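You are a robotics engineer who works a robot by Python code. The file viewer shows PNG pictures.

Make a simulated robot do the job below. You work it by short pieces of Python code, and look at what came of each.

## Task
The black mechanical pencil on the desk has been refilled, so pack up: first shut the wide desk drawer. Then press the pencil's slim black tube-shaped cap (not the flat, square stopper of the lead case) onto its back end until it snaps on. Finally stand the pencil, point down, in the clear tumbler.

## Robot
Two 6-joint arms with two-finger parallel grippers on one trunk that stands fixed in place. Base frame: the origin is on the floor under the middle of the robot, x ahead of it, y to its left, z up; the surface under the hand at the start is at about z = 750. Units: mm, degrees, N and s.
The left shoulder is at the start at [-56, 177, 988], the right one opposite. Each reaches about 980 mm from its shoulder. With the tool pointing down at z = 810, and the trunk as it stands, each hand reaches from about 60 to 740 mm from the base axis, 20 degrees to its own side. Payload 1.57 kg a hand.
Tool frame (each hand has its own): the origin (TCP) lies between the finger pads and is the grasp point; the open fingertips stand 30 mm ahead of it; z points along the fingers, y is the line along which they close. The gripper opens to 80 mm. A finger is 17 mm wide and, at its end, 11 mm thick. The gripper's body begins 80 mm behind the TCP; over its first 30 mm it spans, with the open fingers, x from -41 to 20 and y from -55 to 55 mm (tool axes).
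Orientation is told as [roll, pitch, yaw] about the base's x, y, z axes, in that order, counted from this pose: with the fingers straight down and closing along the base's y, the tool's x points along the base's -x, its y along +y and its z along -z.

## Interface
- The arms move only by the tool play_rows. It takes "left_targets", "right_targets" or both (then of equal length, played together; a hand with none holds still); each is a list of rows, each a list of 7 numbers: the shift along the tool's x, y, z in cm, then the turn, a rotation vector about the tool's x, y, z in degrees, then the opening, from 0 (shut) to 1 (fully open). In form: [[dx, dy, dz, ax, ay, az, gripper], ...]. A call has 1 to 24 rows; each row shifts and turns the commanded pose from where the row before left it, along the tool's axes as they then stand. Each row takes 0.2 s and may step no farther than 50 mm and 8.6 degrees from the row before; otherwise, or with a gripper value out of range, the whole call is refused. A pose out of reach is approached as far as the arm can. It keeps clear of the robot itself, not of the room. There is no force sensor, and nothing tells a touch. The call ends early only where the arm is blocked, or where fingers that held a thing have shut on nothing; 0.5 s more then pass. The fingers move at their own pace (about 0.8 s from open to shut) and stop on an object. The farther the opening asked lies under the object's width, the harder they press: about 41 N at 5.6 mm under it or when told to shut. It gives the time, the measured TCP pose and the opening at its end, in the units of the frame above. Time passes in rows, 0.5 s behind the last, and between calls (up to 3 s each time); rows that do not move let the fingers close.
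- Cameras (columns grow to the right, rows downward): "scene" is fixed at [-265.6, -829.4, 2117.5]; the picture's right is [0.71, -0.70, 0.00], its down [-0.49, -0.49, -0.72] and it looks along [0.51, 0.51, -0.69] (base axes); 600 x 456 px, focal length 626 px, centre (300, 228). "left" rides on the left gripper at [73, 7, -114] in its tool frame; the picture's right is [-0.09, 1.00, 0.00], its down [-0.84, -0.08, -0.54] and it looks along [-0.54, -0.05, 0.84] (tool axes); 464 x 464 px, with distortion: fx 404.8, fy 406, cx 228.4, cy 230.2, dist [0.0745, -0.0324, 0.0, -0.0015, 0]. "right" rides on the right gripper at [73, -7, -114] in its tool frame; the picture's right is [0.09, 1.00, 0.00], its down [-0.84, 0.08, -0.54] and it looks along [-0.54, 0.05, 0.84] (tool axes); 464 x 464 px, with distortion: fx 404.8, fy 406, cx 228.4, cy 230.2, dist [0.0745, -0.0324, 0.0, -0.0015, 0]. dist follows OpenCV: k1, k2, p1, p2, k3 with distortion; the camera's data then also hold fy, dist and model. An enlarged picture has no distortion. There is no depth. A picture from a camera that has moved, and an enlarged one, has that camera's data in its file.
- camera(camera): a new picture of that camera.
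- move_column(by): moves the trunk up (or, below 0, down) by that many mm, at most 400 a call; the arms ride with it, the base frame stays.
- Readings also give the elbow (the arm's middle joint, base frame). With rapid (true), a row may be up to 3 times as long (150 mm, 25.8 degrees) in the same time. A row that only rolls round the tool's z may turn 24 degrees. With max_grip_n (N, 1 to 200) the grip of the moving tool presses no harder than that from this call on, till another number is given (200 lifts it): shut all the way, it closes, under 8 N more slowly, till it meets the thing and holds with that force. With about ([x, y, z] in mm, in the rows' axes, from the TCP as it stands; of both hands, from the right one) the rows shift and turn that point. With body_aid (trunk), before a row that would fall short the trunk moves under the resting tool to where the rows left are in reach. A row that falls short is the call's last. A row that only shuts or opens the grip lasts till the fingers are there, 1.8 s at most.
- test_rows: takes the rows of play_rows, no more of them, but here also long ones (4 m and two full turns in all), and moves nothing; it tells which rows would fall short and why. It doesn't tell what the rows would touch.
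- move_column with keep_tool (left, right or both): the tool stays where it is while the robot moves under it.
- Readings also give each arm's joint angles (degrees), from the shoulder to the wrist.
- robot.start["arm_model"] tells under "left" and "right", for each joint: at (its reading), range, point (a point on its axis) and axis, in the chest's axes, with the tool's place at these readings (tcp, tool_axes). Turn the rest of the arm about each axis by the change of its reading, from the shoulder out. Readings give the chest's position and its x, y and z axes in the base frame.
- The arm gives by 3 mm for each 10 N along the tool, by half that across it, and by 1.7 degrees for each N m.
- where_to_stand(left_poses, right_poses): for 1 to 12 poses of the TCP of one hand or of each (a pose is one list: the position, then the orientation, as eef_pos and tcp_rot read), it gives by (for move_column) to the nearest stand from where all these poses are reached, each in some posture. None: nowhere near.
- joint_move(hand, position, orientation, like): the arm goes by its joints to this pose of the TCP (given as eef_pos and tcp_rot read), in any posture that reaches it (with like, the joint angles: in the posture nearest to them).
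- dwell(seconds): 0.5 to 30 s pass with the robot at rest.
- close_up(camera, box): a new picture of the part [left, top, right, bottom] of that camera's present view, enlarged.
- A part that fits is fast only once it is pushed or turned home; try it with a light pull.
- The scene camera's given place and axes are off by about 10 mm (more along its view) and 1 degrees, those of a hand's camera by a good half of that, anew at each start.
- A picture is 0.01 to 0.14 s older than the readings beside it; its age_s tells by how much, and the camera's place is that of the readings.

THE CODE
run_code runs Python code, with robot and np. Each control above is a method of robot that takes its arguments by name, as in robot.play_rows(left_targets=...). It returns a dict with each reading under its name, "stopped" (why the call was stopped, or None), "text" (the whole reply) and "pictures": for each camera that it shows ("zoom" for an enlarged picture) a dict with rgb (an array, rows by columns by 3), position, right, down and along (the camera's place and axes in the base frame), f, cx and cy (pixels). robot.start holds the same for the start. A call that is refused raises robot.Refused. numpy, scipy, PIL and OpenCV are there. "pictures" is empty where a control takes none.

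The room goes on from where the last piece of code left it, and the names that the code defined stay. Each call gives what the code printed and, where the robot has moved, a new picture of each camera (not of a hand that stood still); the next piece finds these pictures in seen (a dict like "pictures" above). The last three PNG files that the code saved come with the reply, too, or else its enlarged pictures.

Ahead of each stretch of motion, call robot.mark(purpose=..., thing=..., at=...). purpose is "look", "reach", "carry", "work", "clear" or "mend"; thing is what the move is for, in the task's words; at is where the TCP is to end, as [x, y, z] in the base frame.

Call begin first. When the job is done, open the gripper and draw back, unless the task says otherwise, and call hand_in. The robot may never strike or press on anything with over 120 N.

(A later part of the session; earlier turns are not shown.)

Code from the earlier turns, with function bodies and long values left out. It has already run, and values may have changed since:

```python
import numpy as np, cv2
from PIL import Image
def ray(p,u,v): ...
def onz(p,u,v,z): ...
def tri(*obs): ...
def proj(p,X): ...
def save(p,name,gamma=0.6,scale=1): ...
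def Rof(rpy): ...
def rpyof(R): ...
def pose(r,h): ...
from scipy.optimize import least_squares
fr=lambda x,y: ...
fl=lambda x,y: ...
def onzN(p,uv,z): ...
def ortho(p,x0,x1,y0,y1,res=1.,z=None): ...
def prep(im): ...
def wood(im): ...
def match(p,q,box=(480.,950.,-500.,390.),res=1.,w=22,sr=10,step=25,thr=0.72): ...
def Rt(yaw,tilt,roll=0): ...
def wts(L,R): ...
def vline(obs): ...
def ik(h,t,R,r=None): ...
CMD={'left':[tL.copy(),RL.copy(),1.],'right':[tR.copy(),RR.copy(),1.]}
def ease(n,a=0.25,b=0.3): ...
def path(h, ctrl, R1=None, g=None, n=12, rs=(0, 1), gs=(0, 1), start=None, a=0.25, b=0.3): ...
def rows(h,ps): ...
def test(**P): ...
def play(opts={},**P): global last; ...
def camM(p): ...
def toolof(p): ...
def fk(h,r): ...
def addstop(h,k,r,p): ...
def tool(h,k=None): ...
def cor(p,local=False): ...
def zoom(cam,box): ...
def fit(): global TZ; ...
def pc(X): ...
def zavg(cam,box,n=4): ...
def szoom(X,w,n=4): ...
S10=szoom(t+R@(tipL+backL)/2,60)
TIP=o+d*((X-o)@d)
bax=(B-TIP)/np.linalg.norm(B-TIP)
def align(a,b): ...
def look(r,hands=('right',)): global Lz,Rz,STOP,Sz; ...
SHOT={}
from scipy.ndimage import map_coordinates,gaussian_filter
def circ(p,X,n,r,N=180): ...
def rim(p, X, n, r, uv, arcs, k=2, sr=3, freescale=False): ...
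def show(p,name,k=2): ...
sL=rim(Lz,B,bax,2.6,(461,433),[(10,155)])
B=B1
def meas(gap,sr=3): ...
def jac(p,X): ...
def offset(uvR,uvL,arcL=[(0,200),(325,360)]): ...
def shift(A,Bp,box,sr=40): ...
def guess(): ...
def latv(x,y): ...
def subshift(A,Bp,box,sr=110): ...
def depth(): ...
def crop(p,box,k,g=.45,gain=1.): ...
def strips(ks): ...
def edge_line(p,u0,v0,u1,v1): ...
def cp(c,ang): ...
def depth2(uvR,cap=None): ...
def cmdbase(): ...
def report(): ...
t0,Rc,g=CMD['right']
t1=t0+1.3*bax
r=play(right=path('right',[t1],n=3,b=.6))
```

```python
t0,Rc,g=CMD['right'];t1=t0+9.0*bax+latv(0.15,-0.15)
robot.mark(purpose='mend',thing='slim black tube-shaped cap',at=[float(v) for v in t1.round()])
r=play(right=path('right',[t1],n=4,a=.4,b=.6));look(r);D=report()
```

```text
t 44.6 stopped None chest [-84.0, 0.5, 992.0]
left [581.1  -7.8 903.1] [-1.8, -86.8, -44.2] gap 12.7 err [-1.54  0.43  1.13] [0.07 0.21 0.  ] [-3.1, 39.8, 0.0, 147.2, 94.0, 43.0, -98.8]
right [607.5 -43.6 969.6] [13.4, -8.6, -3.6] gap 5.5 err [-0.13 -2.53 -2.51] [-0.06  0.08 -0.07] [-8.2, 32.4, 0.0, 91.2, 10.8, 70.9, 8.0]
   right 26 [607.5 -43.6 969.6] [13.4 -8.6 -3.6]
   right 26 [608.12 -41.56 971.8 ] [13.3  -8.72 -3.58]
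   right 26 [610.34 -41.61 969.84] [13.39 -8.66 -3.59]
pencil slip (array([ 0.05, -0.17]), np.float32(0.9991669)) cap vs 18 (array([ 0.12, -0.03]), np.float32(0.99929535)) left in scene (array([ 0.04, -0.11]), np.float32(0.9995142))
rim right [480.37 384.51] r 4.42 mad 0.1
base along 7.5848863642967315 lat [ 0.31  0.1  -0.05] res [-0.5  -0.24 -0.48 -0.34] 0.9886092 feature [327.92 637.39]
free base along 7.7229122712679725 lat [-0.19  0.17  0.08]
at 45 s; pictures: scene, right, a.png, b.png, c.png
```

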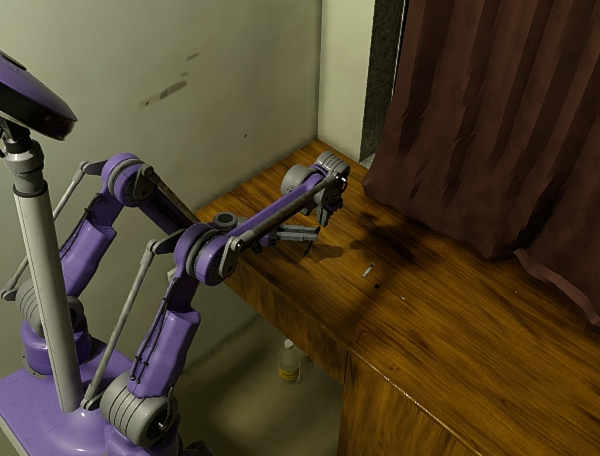

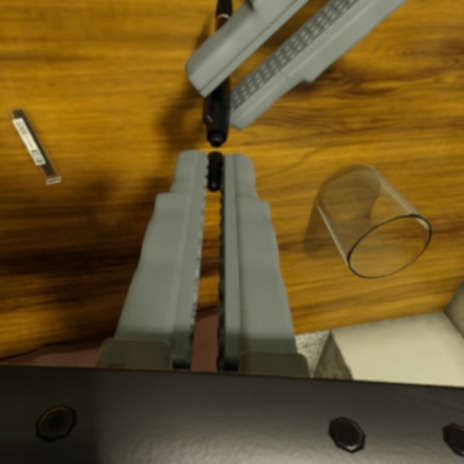

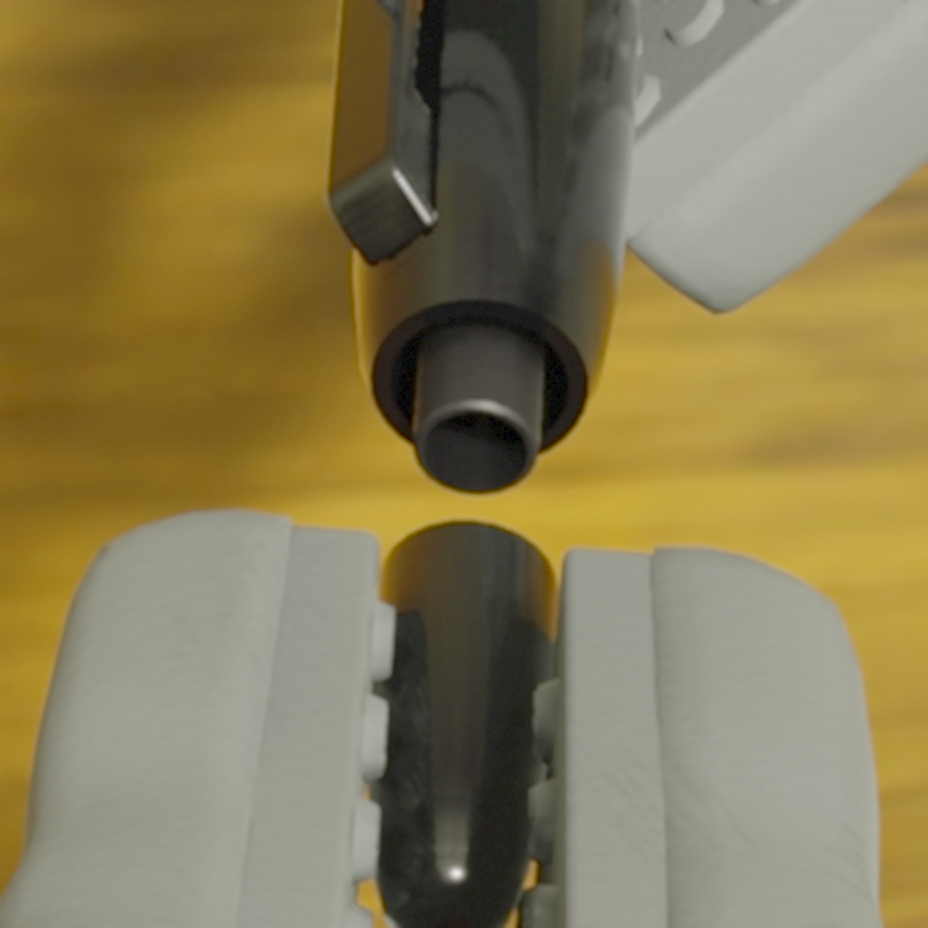

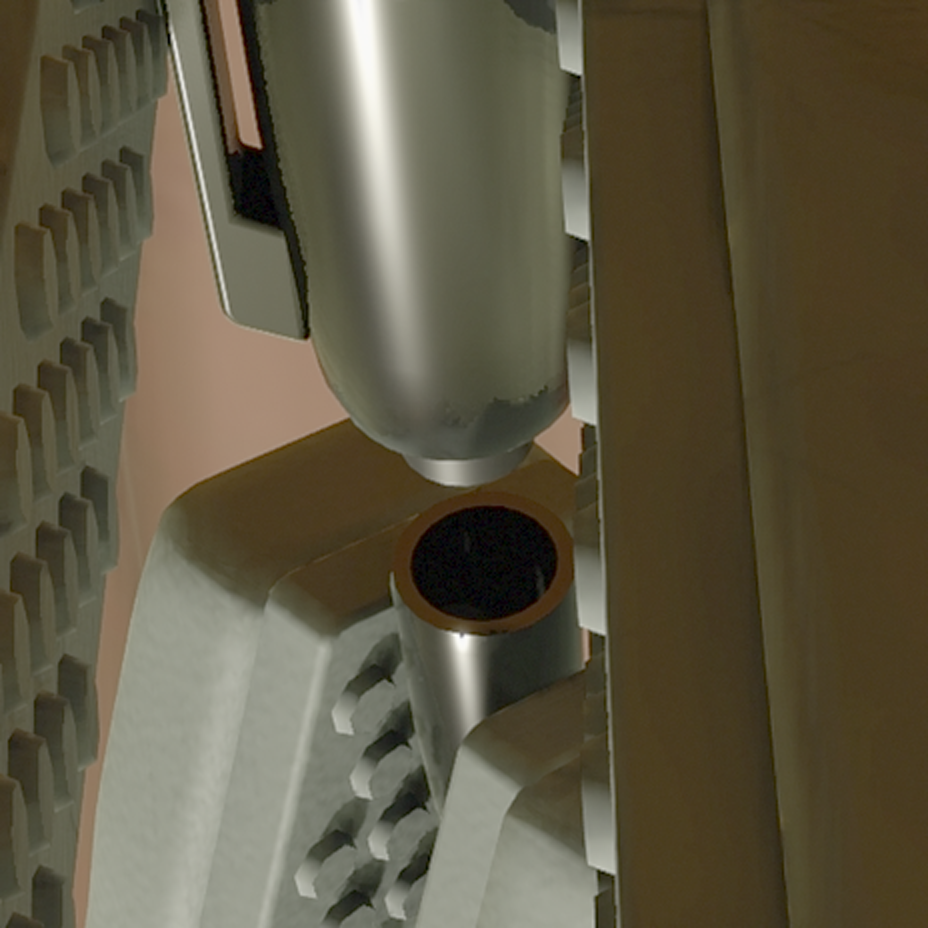

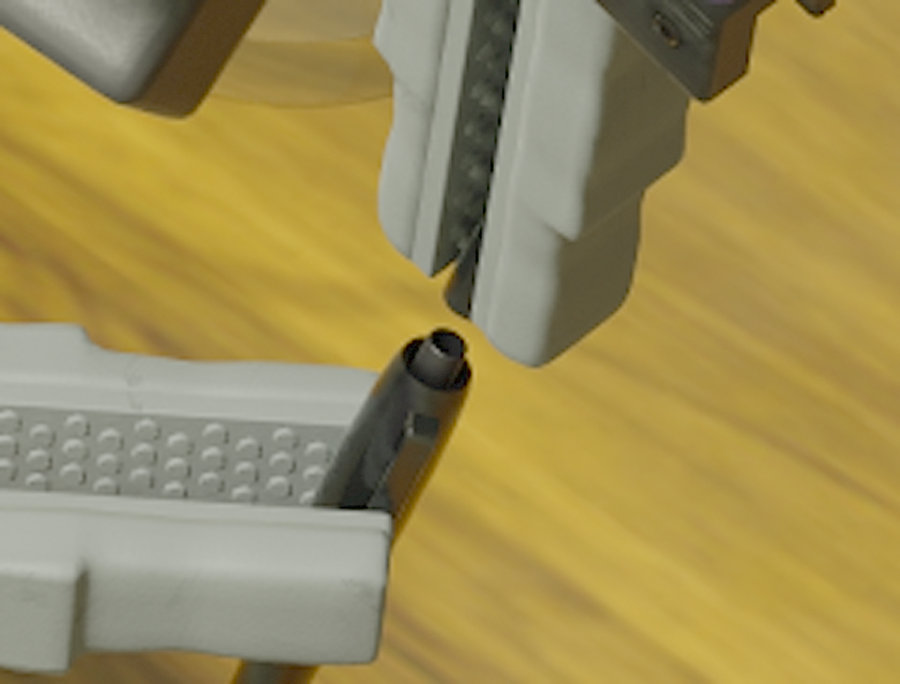

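```python
Dold=D.copy();Rz['draw']=[];Lz['draw']=[]
C=B+8*bax
cR2=rim(Rz,C,bax,3.5,(468,586),[(200,350)]);cL=rim(Lz,C,bax,2.78,(484,563),[(0,360)],freescale=True)
s_=rim(Rz,B,bax,2.6,(477,443),[(10,170)]);b_=rim(Rz,B-3.6*bax,bax,4.42,(480,384.5),[(0,40),(140,360)],sr=2)
print('tube top from mouth',2*(b_+proj(cor(Rz),B)-proj(cor(Rz),B-3.6*bax)))
A=np.vstack([jac(Rz,B+4*bax),jac(Lz,B+4*bax)]);y=np.r_[cR2-s_,cL-sL];Dn=np.linalg.lstsq(A,y,rcond=None)[0]
print('along',Dn@bax,'lat',Dn-(Dn@bax)*bax,A@Dn-y,'bias',(Dn-Dold)@bax,Dn-Dold-((Dn-Dold)@bax)*bax)
def normal_fit(p,C,c,r):
    E=circ(p,C,bax,r);T=np.roll(E,-1,0)-np.roll(E,1,0);N=np.stack([T[:,1],-T[:,0]],1);N/=np.linalg.norm(N,axis=1)[:,None]
    im=gaussian_filter((p['rgb'][...,0]/255.)**.7,.7);ss=np.arange(-2.5,2.5,.05);P=c+E[:,None]+ss[None,:,None]*N[:,None]
    g=abs(np.gradient(map_coordinates(im,[P[...,1]-.5,P[...,0]-.5],order=3),axis=1));pts=P[np.arange(len(P)),g.argmax(1)]
    q=cor(p);ds=np.array([ray(q,*u)[1] for u in pts]);o=q['position']
    def res(x):
        n=bax+latv(x[0],x[1]);n/=np.linalg.norm(n);X0=C+x[2]*q['right']+x[3]*q['down']
        X=o+ds*(((X0-o)@n)/(ds@n))[:,None];return np.linalg.norm(X-X0,axis=1)/x[4]-1
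    f=least_squares(res,[0,0,0,0,r],loss='soft_l1',f_scale=.01);return np.degrees(f.x[:2])
print('lean now',normal_fit(Lz,C,cL,2.78),'at first',normal_fit(SHOT[10][1],B+10.7*bax,np.array([481.2,601.4])/2,2.78))
Stip=szoom(TIP,40,8);Rtip=zavg('right',[185,0,262,77],6)
Image.fromarray(np.hstack([crop(Stip,(240,140,380,280),5),crop(S10,(175,325,268,418),7.527)[:700]])).save('a.png')
Image.fromarray(np.hstack([crop(SHOT[k][1],(180,230,310,440),4,gain=1.5) for k in(10,26)])).save('b.png');show(Rz,'c.png')
```

```text
rim right [468.17 587.25] r 3.5 mad 0.1
rim left [484.12 562.85] r 2.78 mad 0.1
rim right [475.2 445.6] r 2.6 mad 0.2
rim right [479.75 384.38] r 4.42 mad 0.1
tube top from mouth [475.61 445.71]
along 7.807088895293086 lat [ 0.14  0.08 -0.01] [-0.24 -0.16  0.25  0.13] bias 0.22220253099635465 [-0.17 -0.02  0.03]
lean now [-0.09 -0.13] at first [0.31 0.06]
at 45 s; pictures: a.png, b.png, c.png
```

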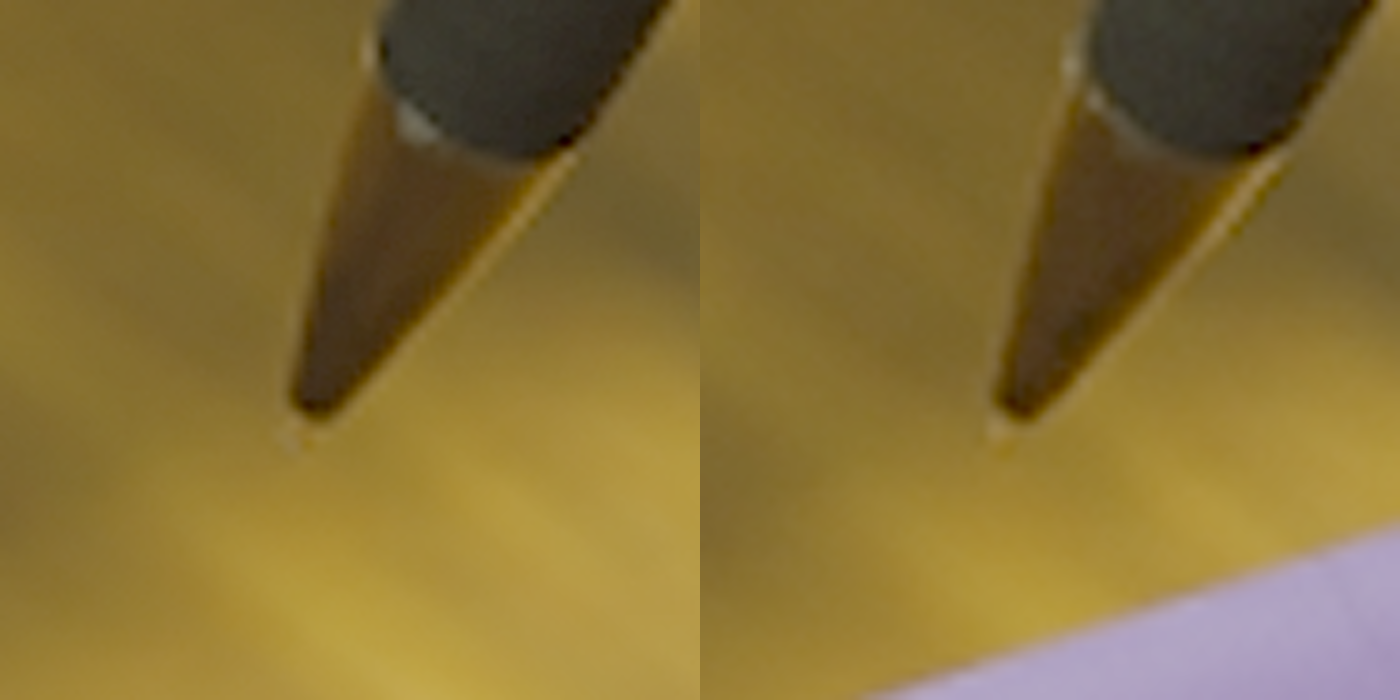

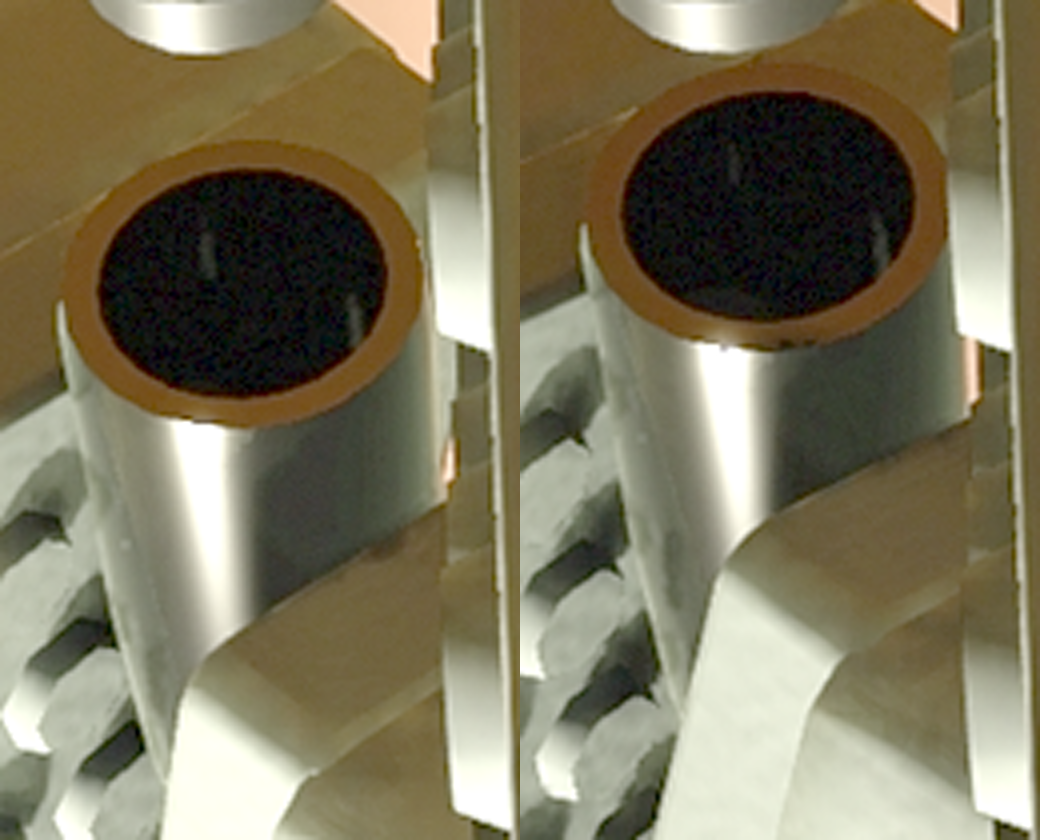

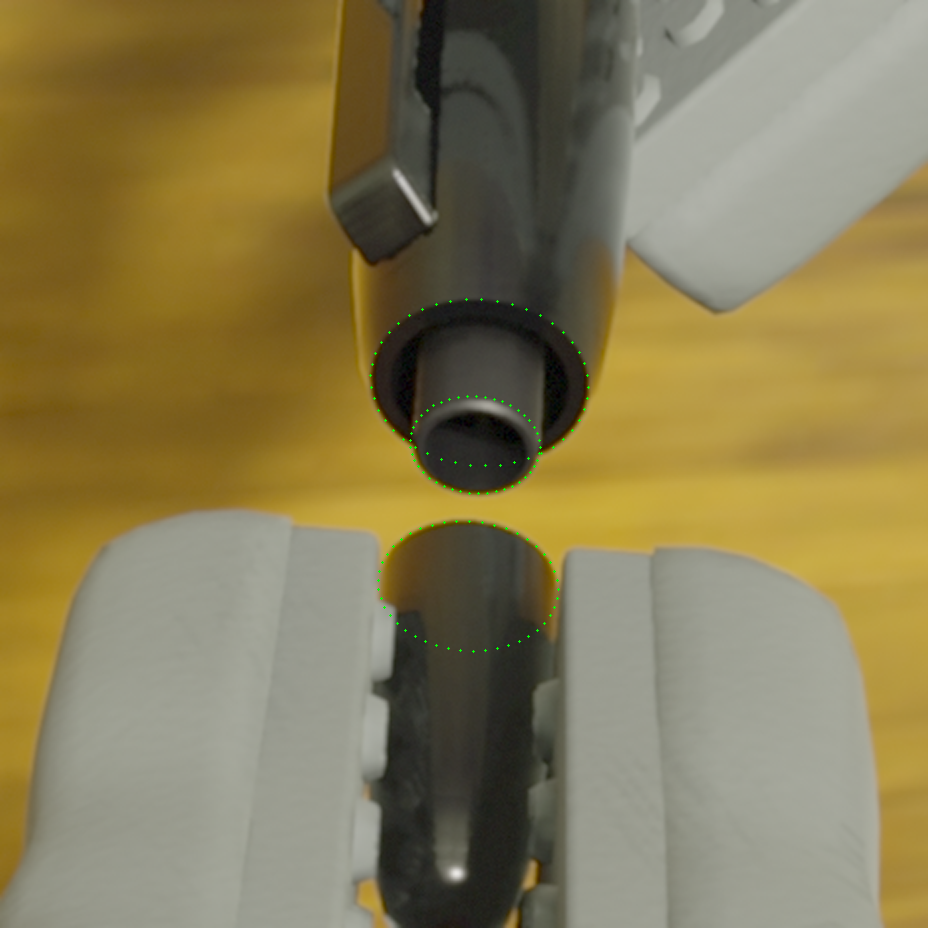

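```python
BIAS=Dn-Dold
def force():
    d=subshift(SHOT[26][2],Sz,(200,640,460,860),24)[0]/5.6
    Fh=d[0]/0.22;Fv=-d[1]/0.72/0.155
    print('left shift px',d*5.6,'pull N',round(0.31*Fh+0.95*Fv,2),'side N',round(0.95*Fh-0.31*Fv,2))
def rep():
    D=report()+BIAS;print('TRUE along',round(D@bax,2),'lat',D-(D@bax)*bax);force();return D
t0,Rc,g=CMD['right'];t1=t0-12.8*bax+latv(-0.1,0.0)
robot.mark(purpose='work',thing='slim black tube-shaped cap',at=[float(v) for v in t1.round()])
r=play(right=path('right',[t1],n=9,a=.2,b=.7));look(r);D=rep()
```

```text
t 46.5 stopped None chest [-84.0, 0.5, 992.0]
left [581.   -7.9 902.9] [-0.9, -86.8, -45.1] gap 12.7 err [-1.64  0.33  0.93] [0.11 0.17 0.  ] [-3.1, 39.8, 0.0, 147.2, 93.9, 43.0, -98.8]
right [607.  -38.9 958.3] [13.4, -8.7, -3.6] gap 5.5 err [ 2.18 -0.78 -1.67] [-0.07 -0.02 -0.07] [-8.4, 32.3, 0.0, 93.3, 10.7, 70.9, 8.2]
   right 27 [607.  -38.9 958.3] [13.4 -8.7 -3.6]
   right 27 [607.3  -40.17 960.43] [13.37 -8.72 -3.54]
   right 27 [607.34 -39.8  958.74] [13.35 -8.63 -3.57]
pencil slip (array([ 0.08, -0.44]), np.float32(0.9579207)) cap vs 18 (array([0.11, 0.01]), np.float32(0.99927086)) left in scene (array([-0.45,  1.38]), np.float32(0.99349666))
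rim right [473.71 593.94] r 4.42 mad 0.1
base along -3.996985037092425 lat [-0.13 -0.14 -0.  ] res [-0.88 -0.45 -0.86 -0.63] 0.9919146 feature [285.19 449.16]
free base along -5.077087728732078 lat [-0.29  0.17  0.1 ]
TRUE along -3.77 lat [-0.3  -0.16  0.03]
left shift px [-0.61  1.55] pull N -2.51 side N 0.3
at 47 s; pictures: scene, right, a.png, b.png, c.png
```

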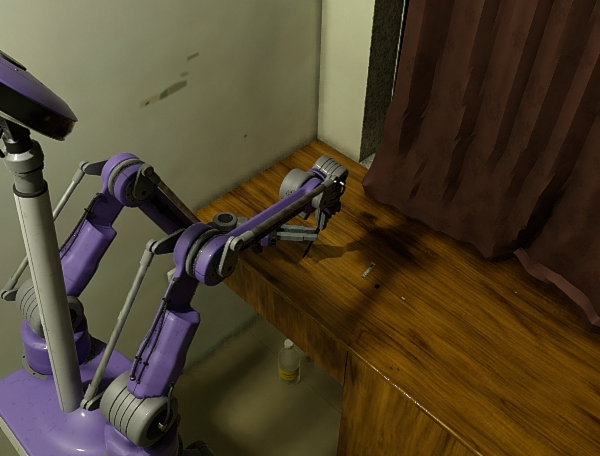

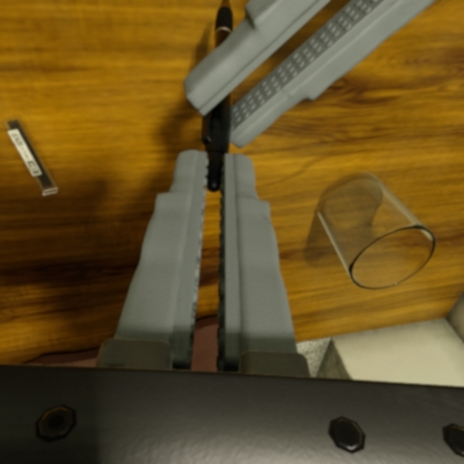

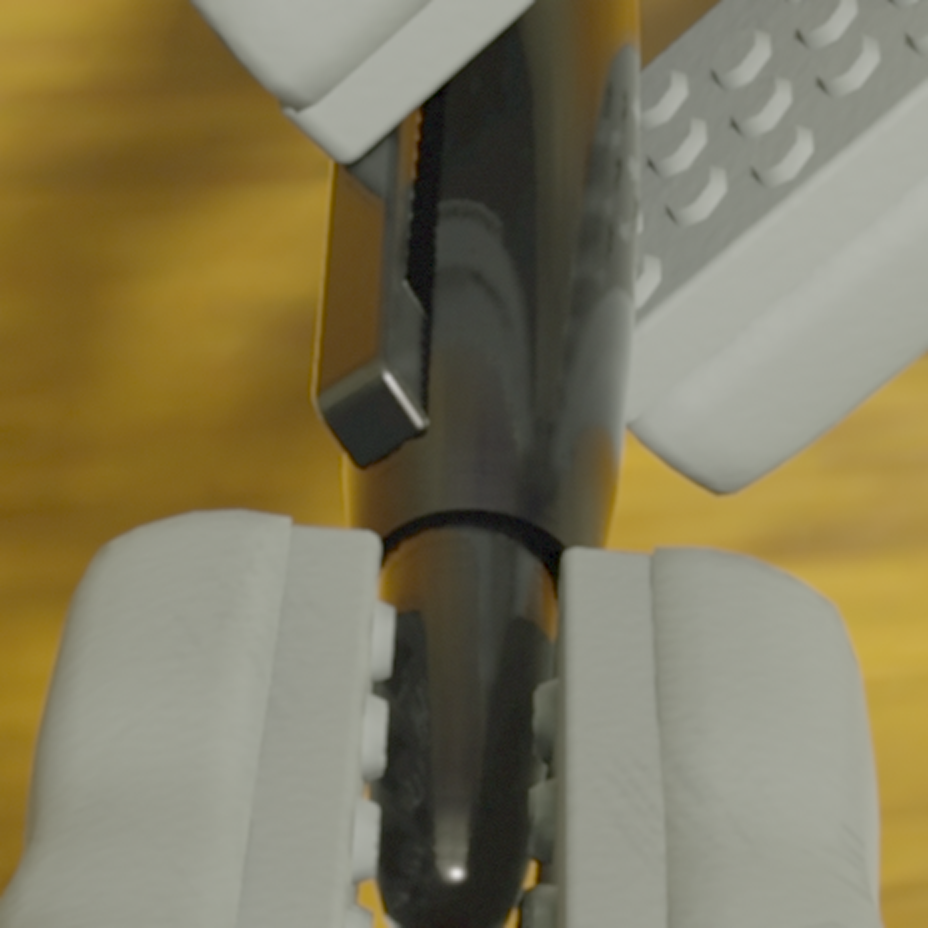

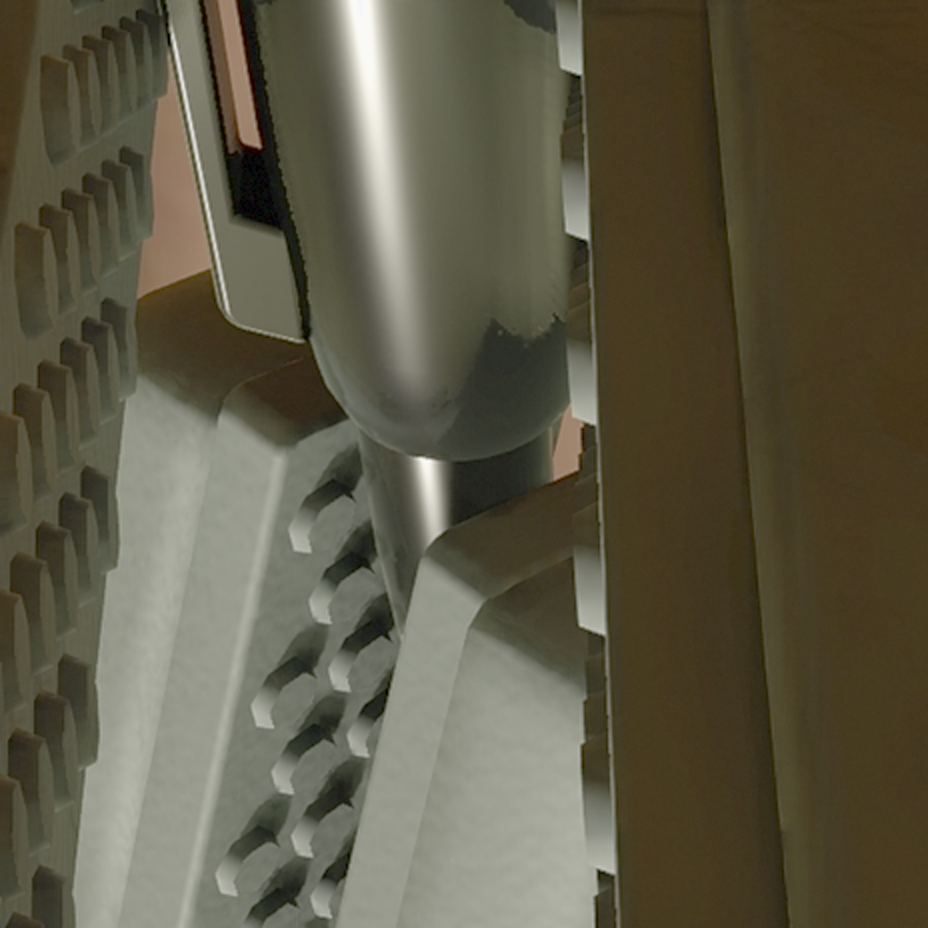

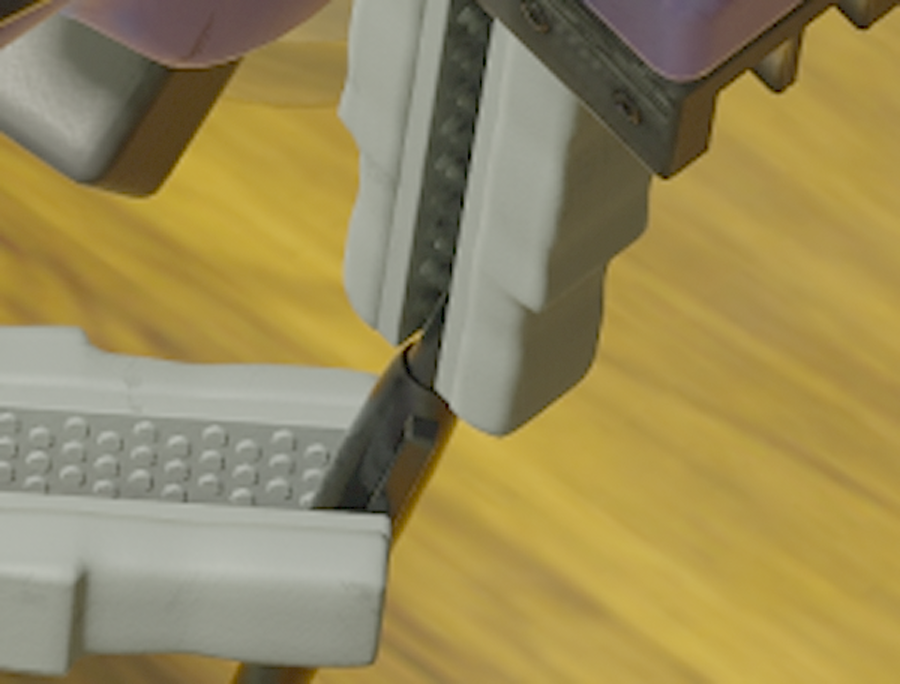

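```python
t0,Rc,g=CMD['right']
r=play(right=[[t0+latv(x,y)-z*bax,Rc,g] for x,y,z in((.4,.2,0),(.75,.35,.1),(.8,.35,.6),(.65,.3,1.3),(.55,.25,1.8))]);look(r);D=rep()
```

```text
t 47.7 stopped None chest [-84.0, 0.5, 992.0]
left [582.2  -8.4 902.7] [-1.2, -86.7, -44.7] gap 12.7 err [-0.44 -0.17  0.73] [0.17 0.26 0.1 ] [-3.1, 39.8, 0.0, 147.1, 93.6, 42.9, -98.6]
right [606.6 -40.5 958.9] [13.4, -8.6, -3.6] gap 5.5 err [ 1.61 -3.04  0.7 ] [-0.06  0.08 -0.07] [-8.4, 32.4, 0.0, 93.4, 10.7, 70.9, 8.2]
   right 28 [606.6 -40.5 958.9] [13.4 -8.6 -3.6]
   right 28 [604.94 -39.82 960.26] [13.45 -8.7  -3.67]
   right 28 [607.68 -39.73 957.8 ] [13.35 -8.63 -3.57]
pencil slip (array([ 0.11, -0.5 ]), np.float32(0.9582708)) cap vs 18 (array([0.13, 0.03]), np.float32(0.9992132)) left in scene (array([-0.29,  1.72]), np.float32(0.9953733))
rim right [473.89 592.28] r 4.42 mad 0.09
base along -3.9848562550349897 lat [-0.06 -0.14 -0.02] res [-0.84 -0.43 -0.82 -0.6 ] 0.99296844 feature [286.57 448.1 ]
free base along -6.877087728732077 lat [0.26 0.42 0.04]
TRUE along -3.76 lat [-0.23 -0.16  0.01]
left shift px [-0.3   1.84] pull N -2.87 side N 0.68
at 48 s; pictures: scene, a.png, b.png, c.png
```

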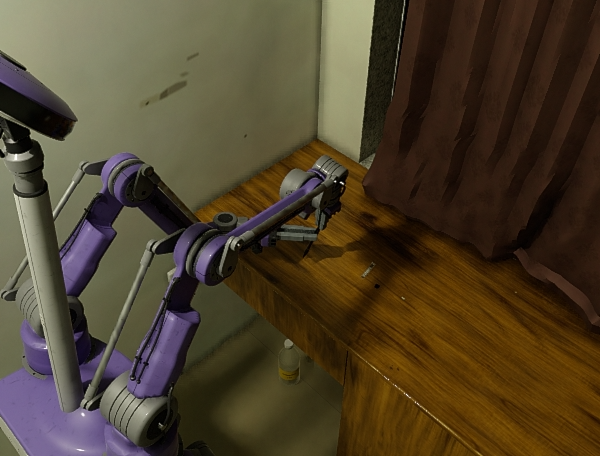

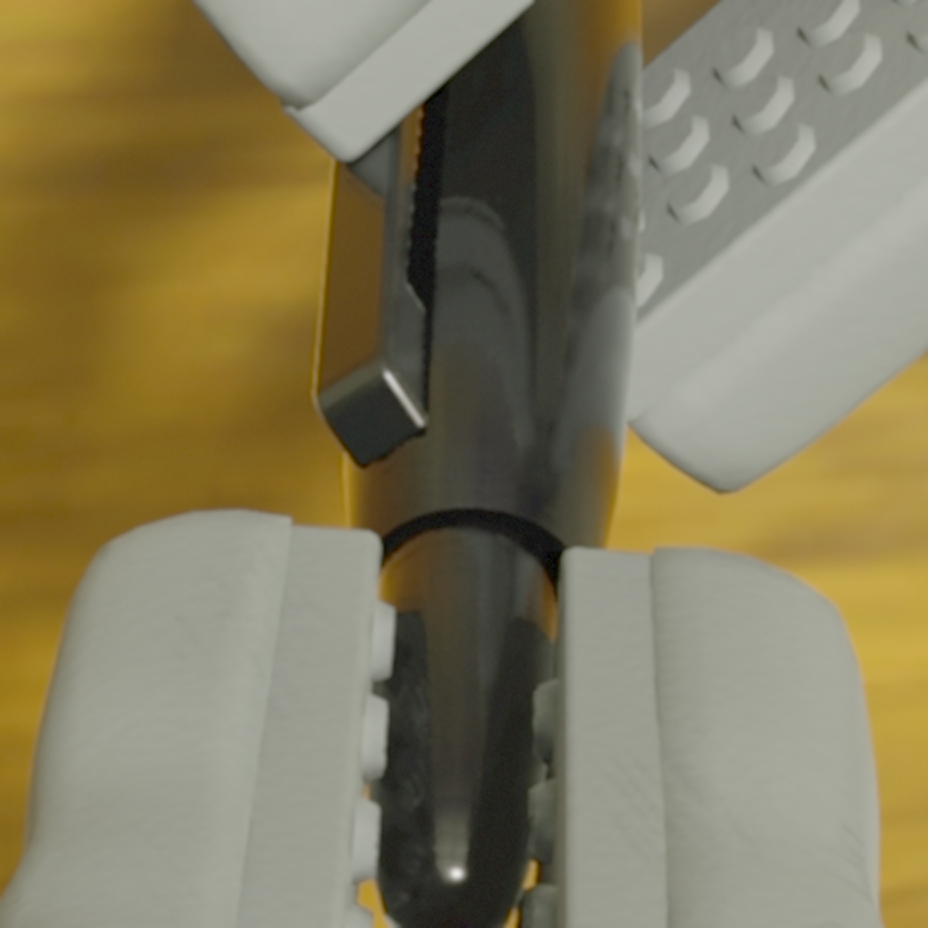

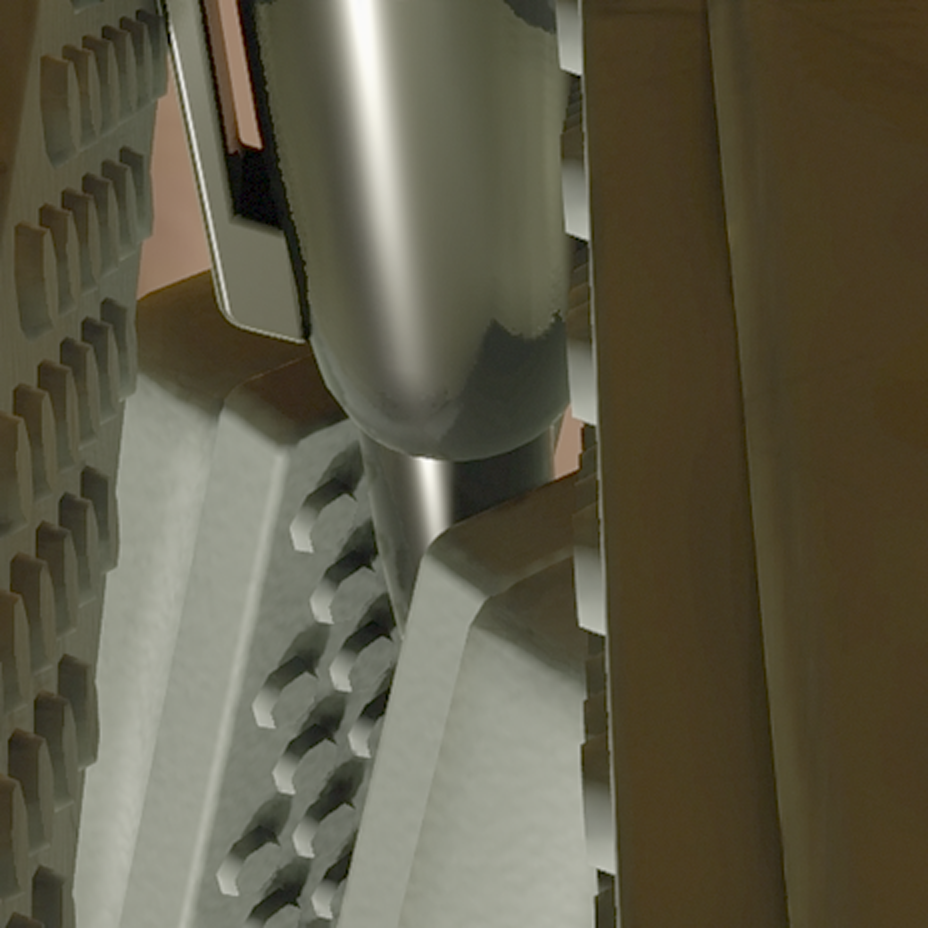

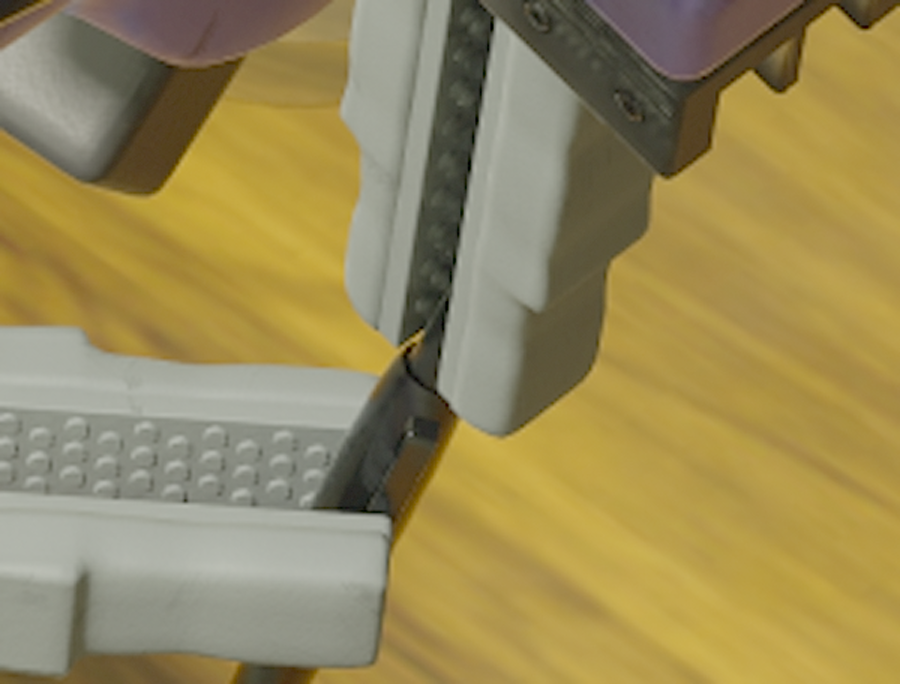

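```python
t0,Rc,g=CMD['right']
r=play(right=[[t0+latv(x,y)-z*bax,Rc,g] for x,y,z in((.25,.1,-.5),(.45,.15,-1.0),(.55,.15,-1.4),(.6,.15,-1.7))]);look(r);D=rep()
```

```text
t 48.8 stopped None chest [-84.0, 0.5, 992.0]
left [581.4  -7.7 901.5] [-2.7, -86.7, -43.3] gap 12.7 err [-1.24  0.53 -0.47] [0.11 0.32 0.  ] [-3.1, 39.8, 0.0, 147.1, 93.9, 42.9, -98.7]
right [607.5 -39.1 959.8] [13.3, -8.6, -3.6] gap 5.5 err [ 1.55 -1.4   0.08] [-0.16  0.08 -0.08] [-8.5, 32.5, 0.0, 93.2, 10.7, 70.9, 8.3]
   right 29 [607.5 -39.1 959.8] [13.3 -8.6 -3.6]
   right 29 [606.83 -38.96 958.82] [13.28 -8.61 -3.55]
   right 29 [608.11 -38.49 958.53] [13.38 -8.6  -3.57]
pencil slip (array([-0.03, -0.55]), np.float32(0.9436242)) cap vs 18 (array([0.11, 0.05]), np.float32(0.999303)) left in scene (array([ 0.23, -0.04]), np.float32(0.99946564))
rim right [469.22 594.7 ] r 4.42 mad 0.11
base along -4.630957925294712 lat [ 0.42  0.05 -0.08] res [-0.91 -0.46 -0.88 -0.64] 0.9849263 feature [298.23 431.97]
free base along -5.177087728732067 lat [ 0.86  0.57 -0.06]
TRUE along -4.41 lat [ 0.25  0.03 -0.05]
left shift px [0.2  0.07] pull N -0.05 side N 0.19
at 49 s; pictures: scene, a.png, b.png, c.png
```

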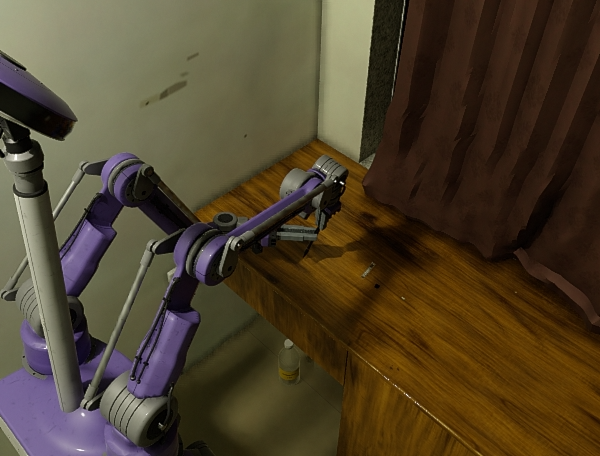

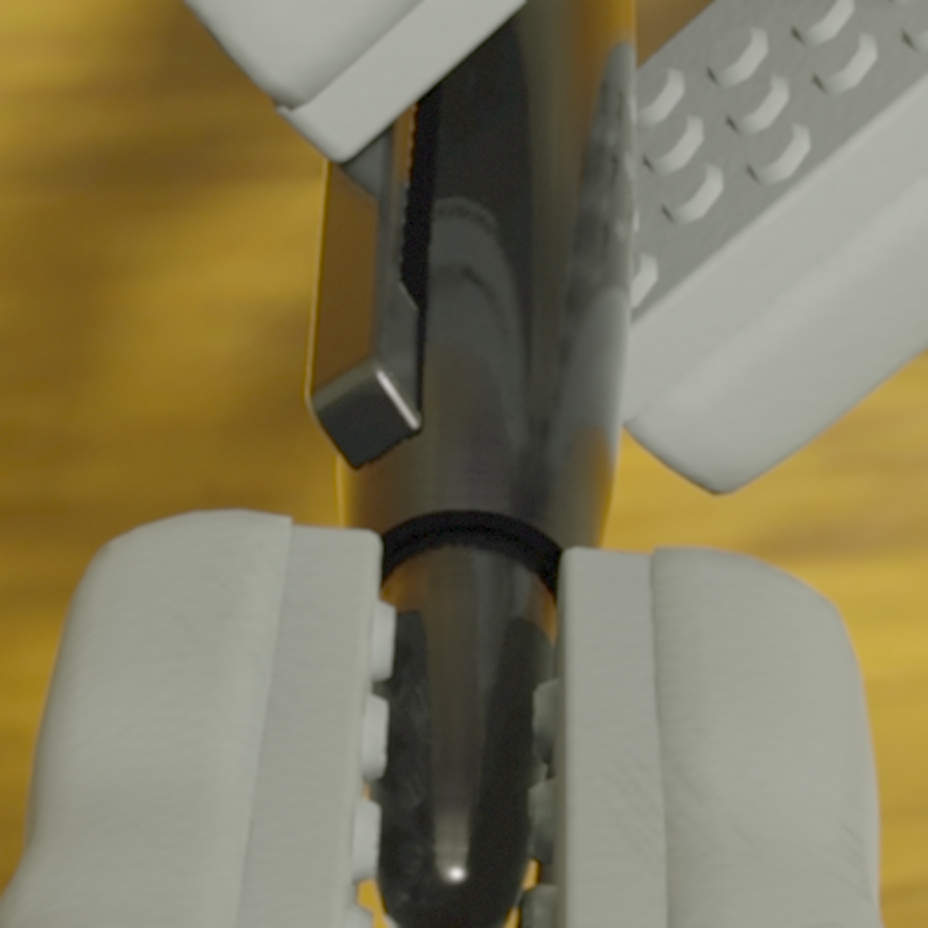

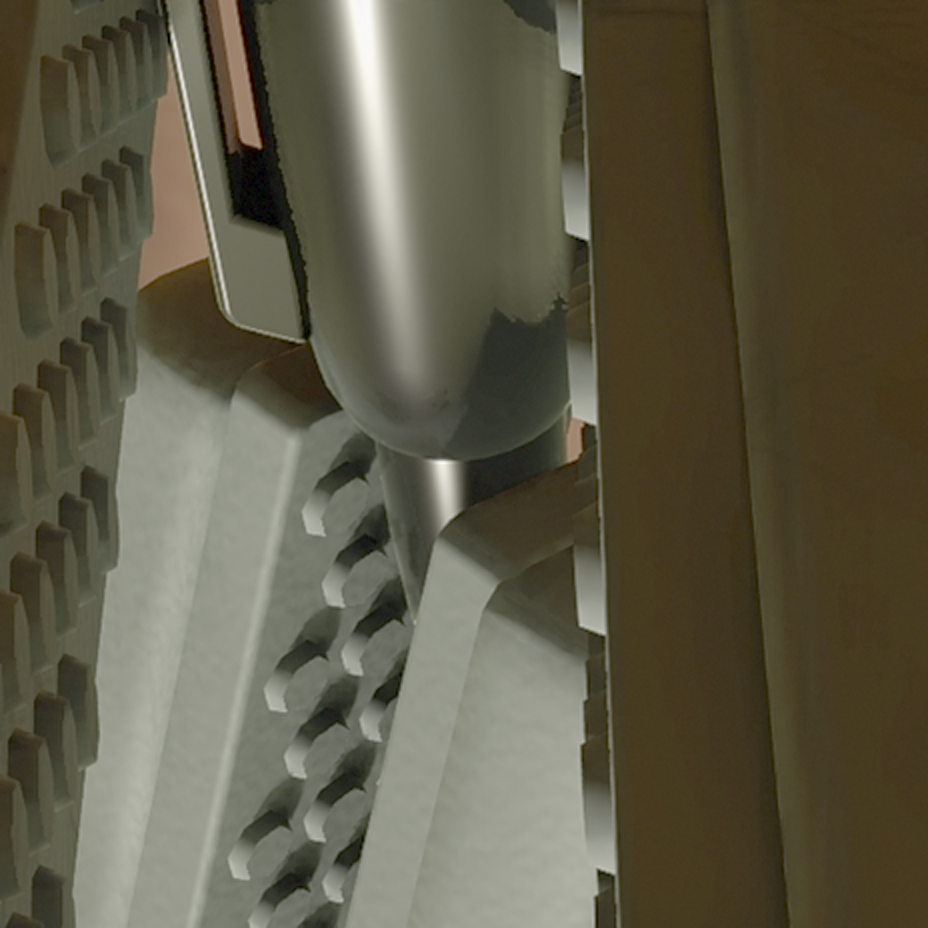

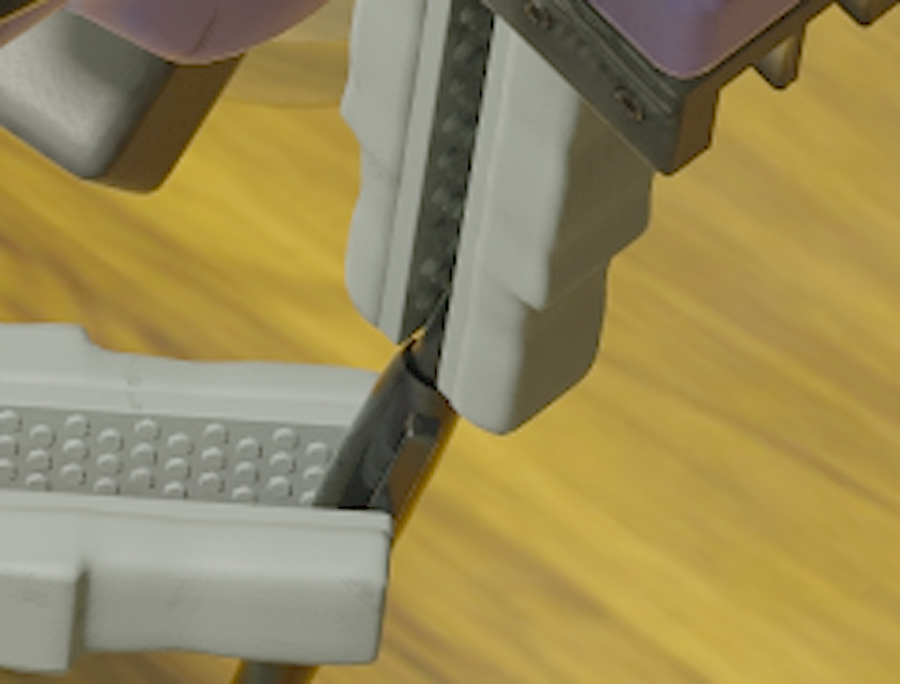

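```python
t0,Rc,g=CMD['right'];t1=t0-8.5*bax+latv(-0.1,-0.05)
r=play(right=path('right',[t1],n=8,a=.3,b=.5));look(r);D=rep()
```

```text
t 50.5 stopped None chest [-84.0, 0.5, 992.0]
left [581.   -6.5 900.7] [-0.5, -86.5, -45.5] gap 12.7 err [-1.64  1.73 -1.27] [0.34 0.37 0.  ] [-3.0, 39.7, 0.0, 147.3, 93.2, 43.0, -98.3]
right [605.3 -38.9 954.8] [13.3, -8.8, -3.7] gap 5.5 err [ 1.25 -3.11  3.14] [-0.17 -0.12 -0.18] [-8.6, 32.2, 0.0, 94.3, 10.6, 70.6, 8.4]
   right 30 [605.3 -38.9 954.8] [13.3 -8.8 -3.7]
   right 30 [605.03 -38.98 955.88] [13.41 -8.99 -3.7 ]
   right 30 [606.43 -37.89 953.92] [13.36 -8.89 -3.61]
pencil slip (array([ 0.24, -0.42]), np.float32(0.91653764)) cap vs 18 (array([0.1 , 0.14]), np.float32(0.9989903)) left in scene (array([-6.73,  7.87]), np.float32(0.9966521))
rim right [467.25 640.82] r 4.42 mad 0.1
base along -7.000219660312515 lat [ 0.26 -0.02 -0.06] res [-0.49 -0.25 -0.48 -0.35] 0.9577533 feature [285.52 390.97]
free base along -13.677087728732042 lat [ 0.76  0.52 -0.05]
TRUE along -6.78 lat [ 0.09 -0.04 -0.03]
left shift px [-6.73  7.98] pull N -13.82 side N -1.23
at 51 s; pictures: scene, right, a.png, b.png, c.png
```

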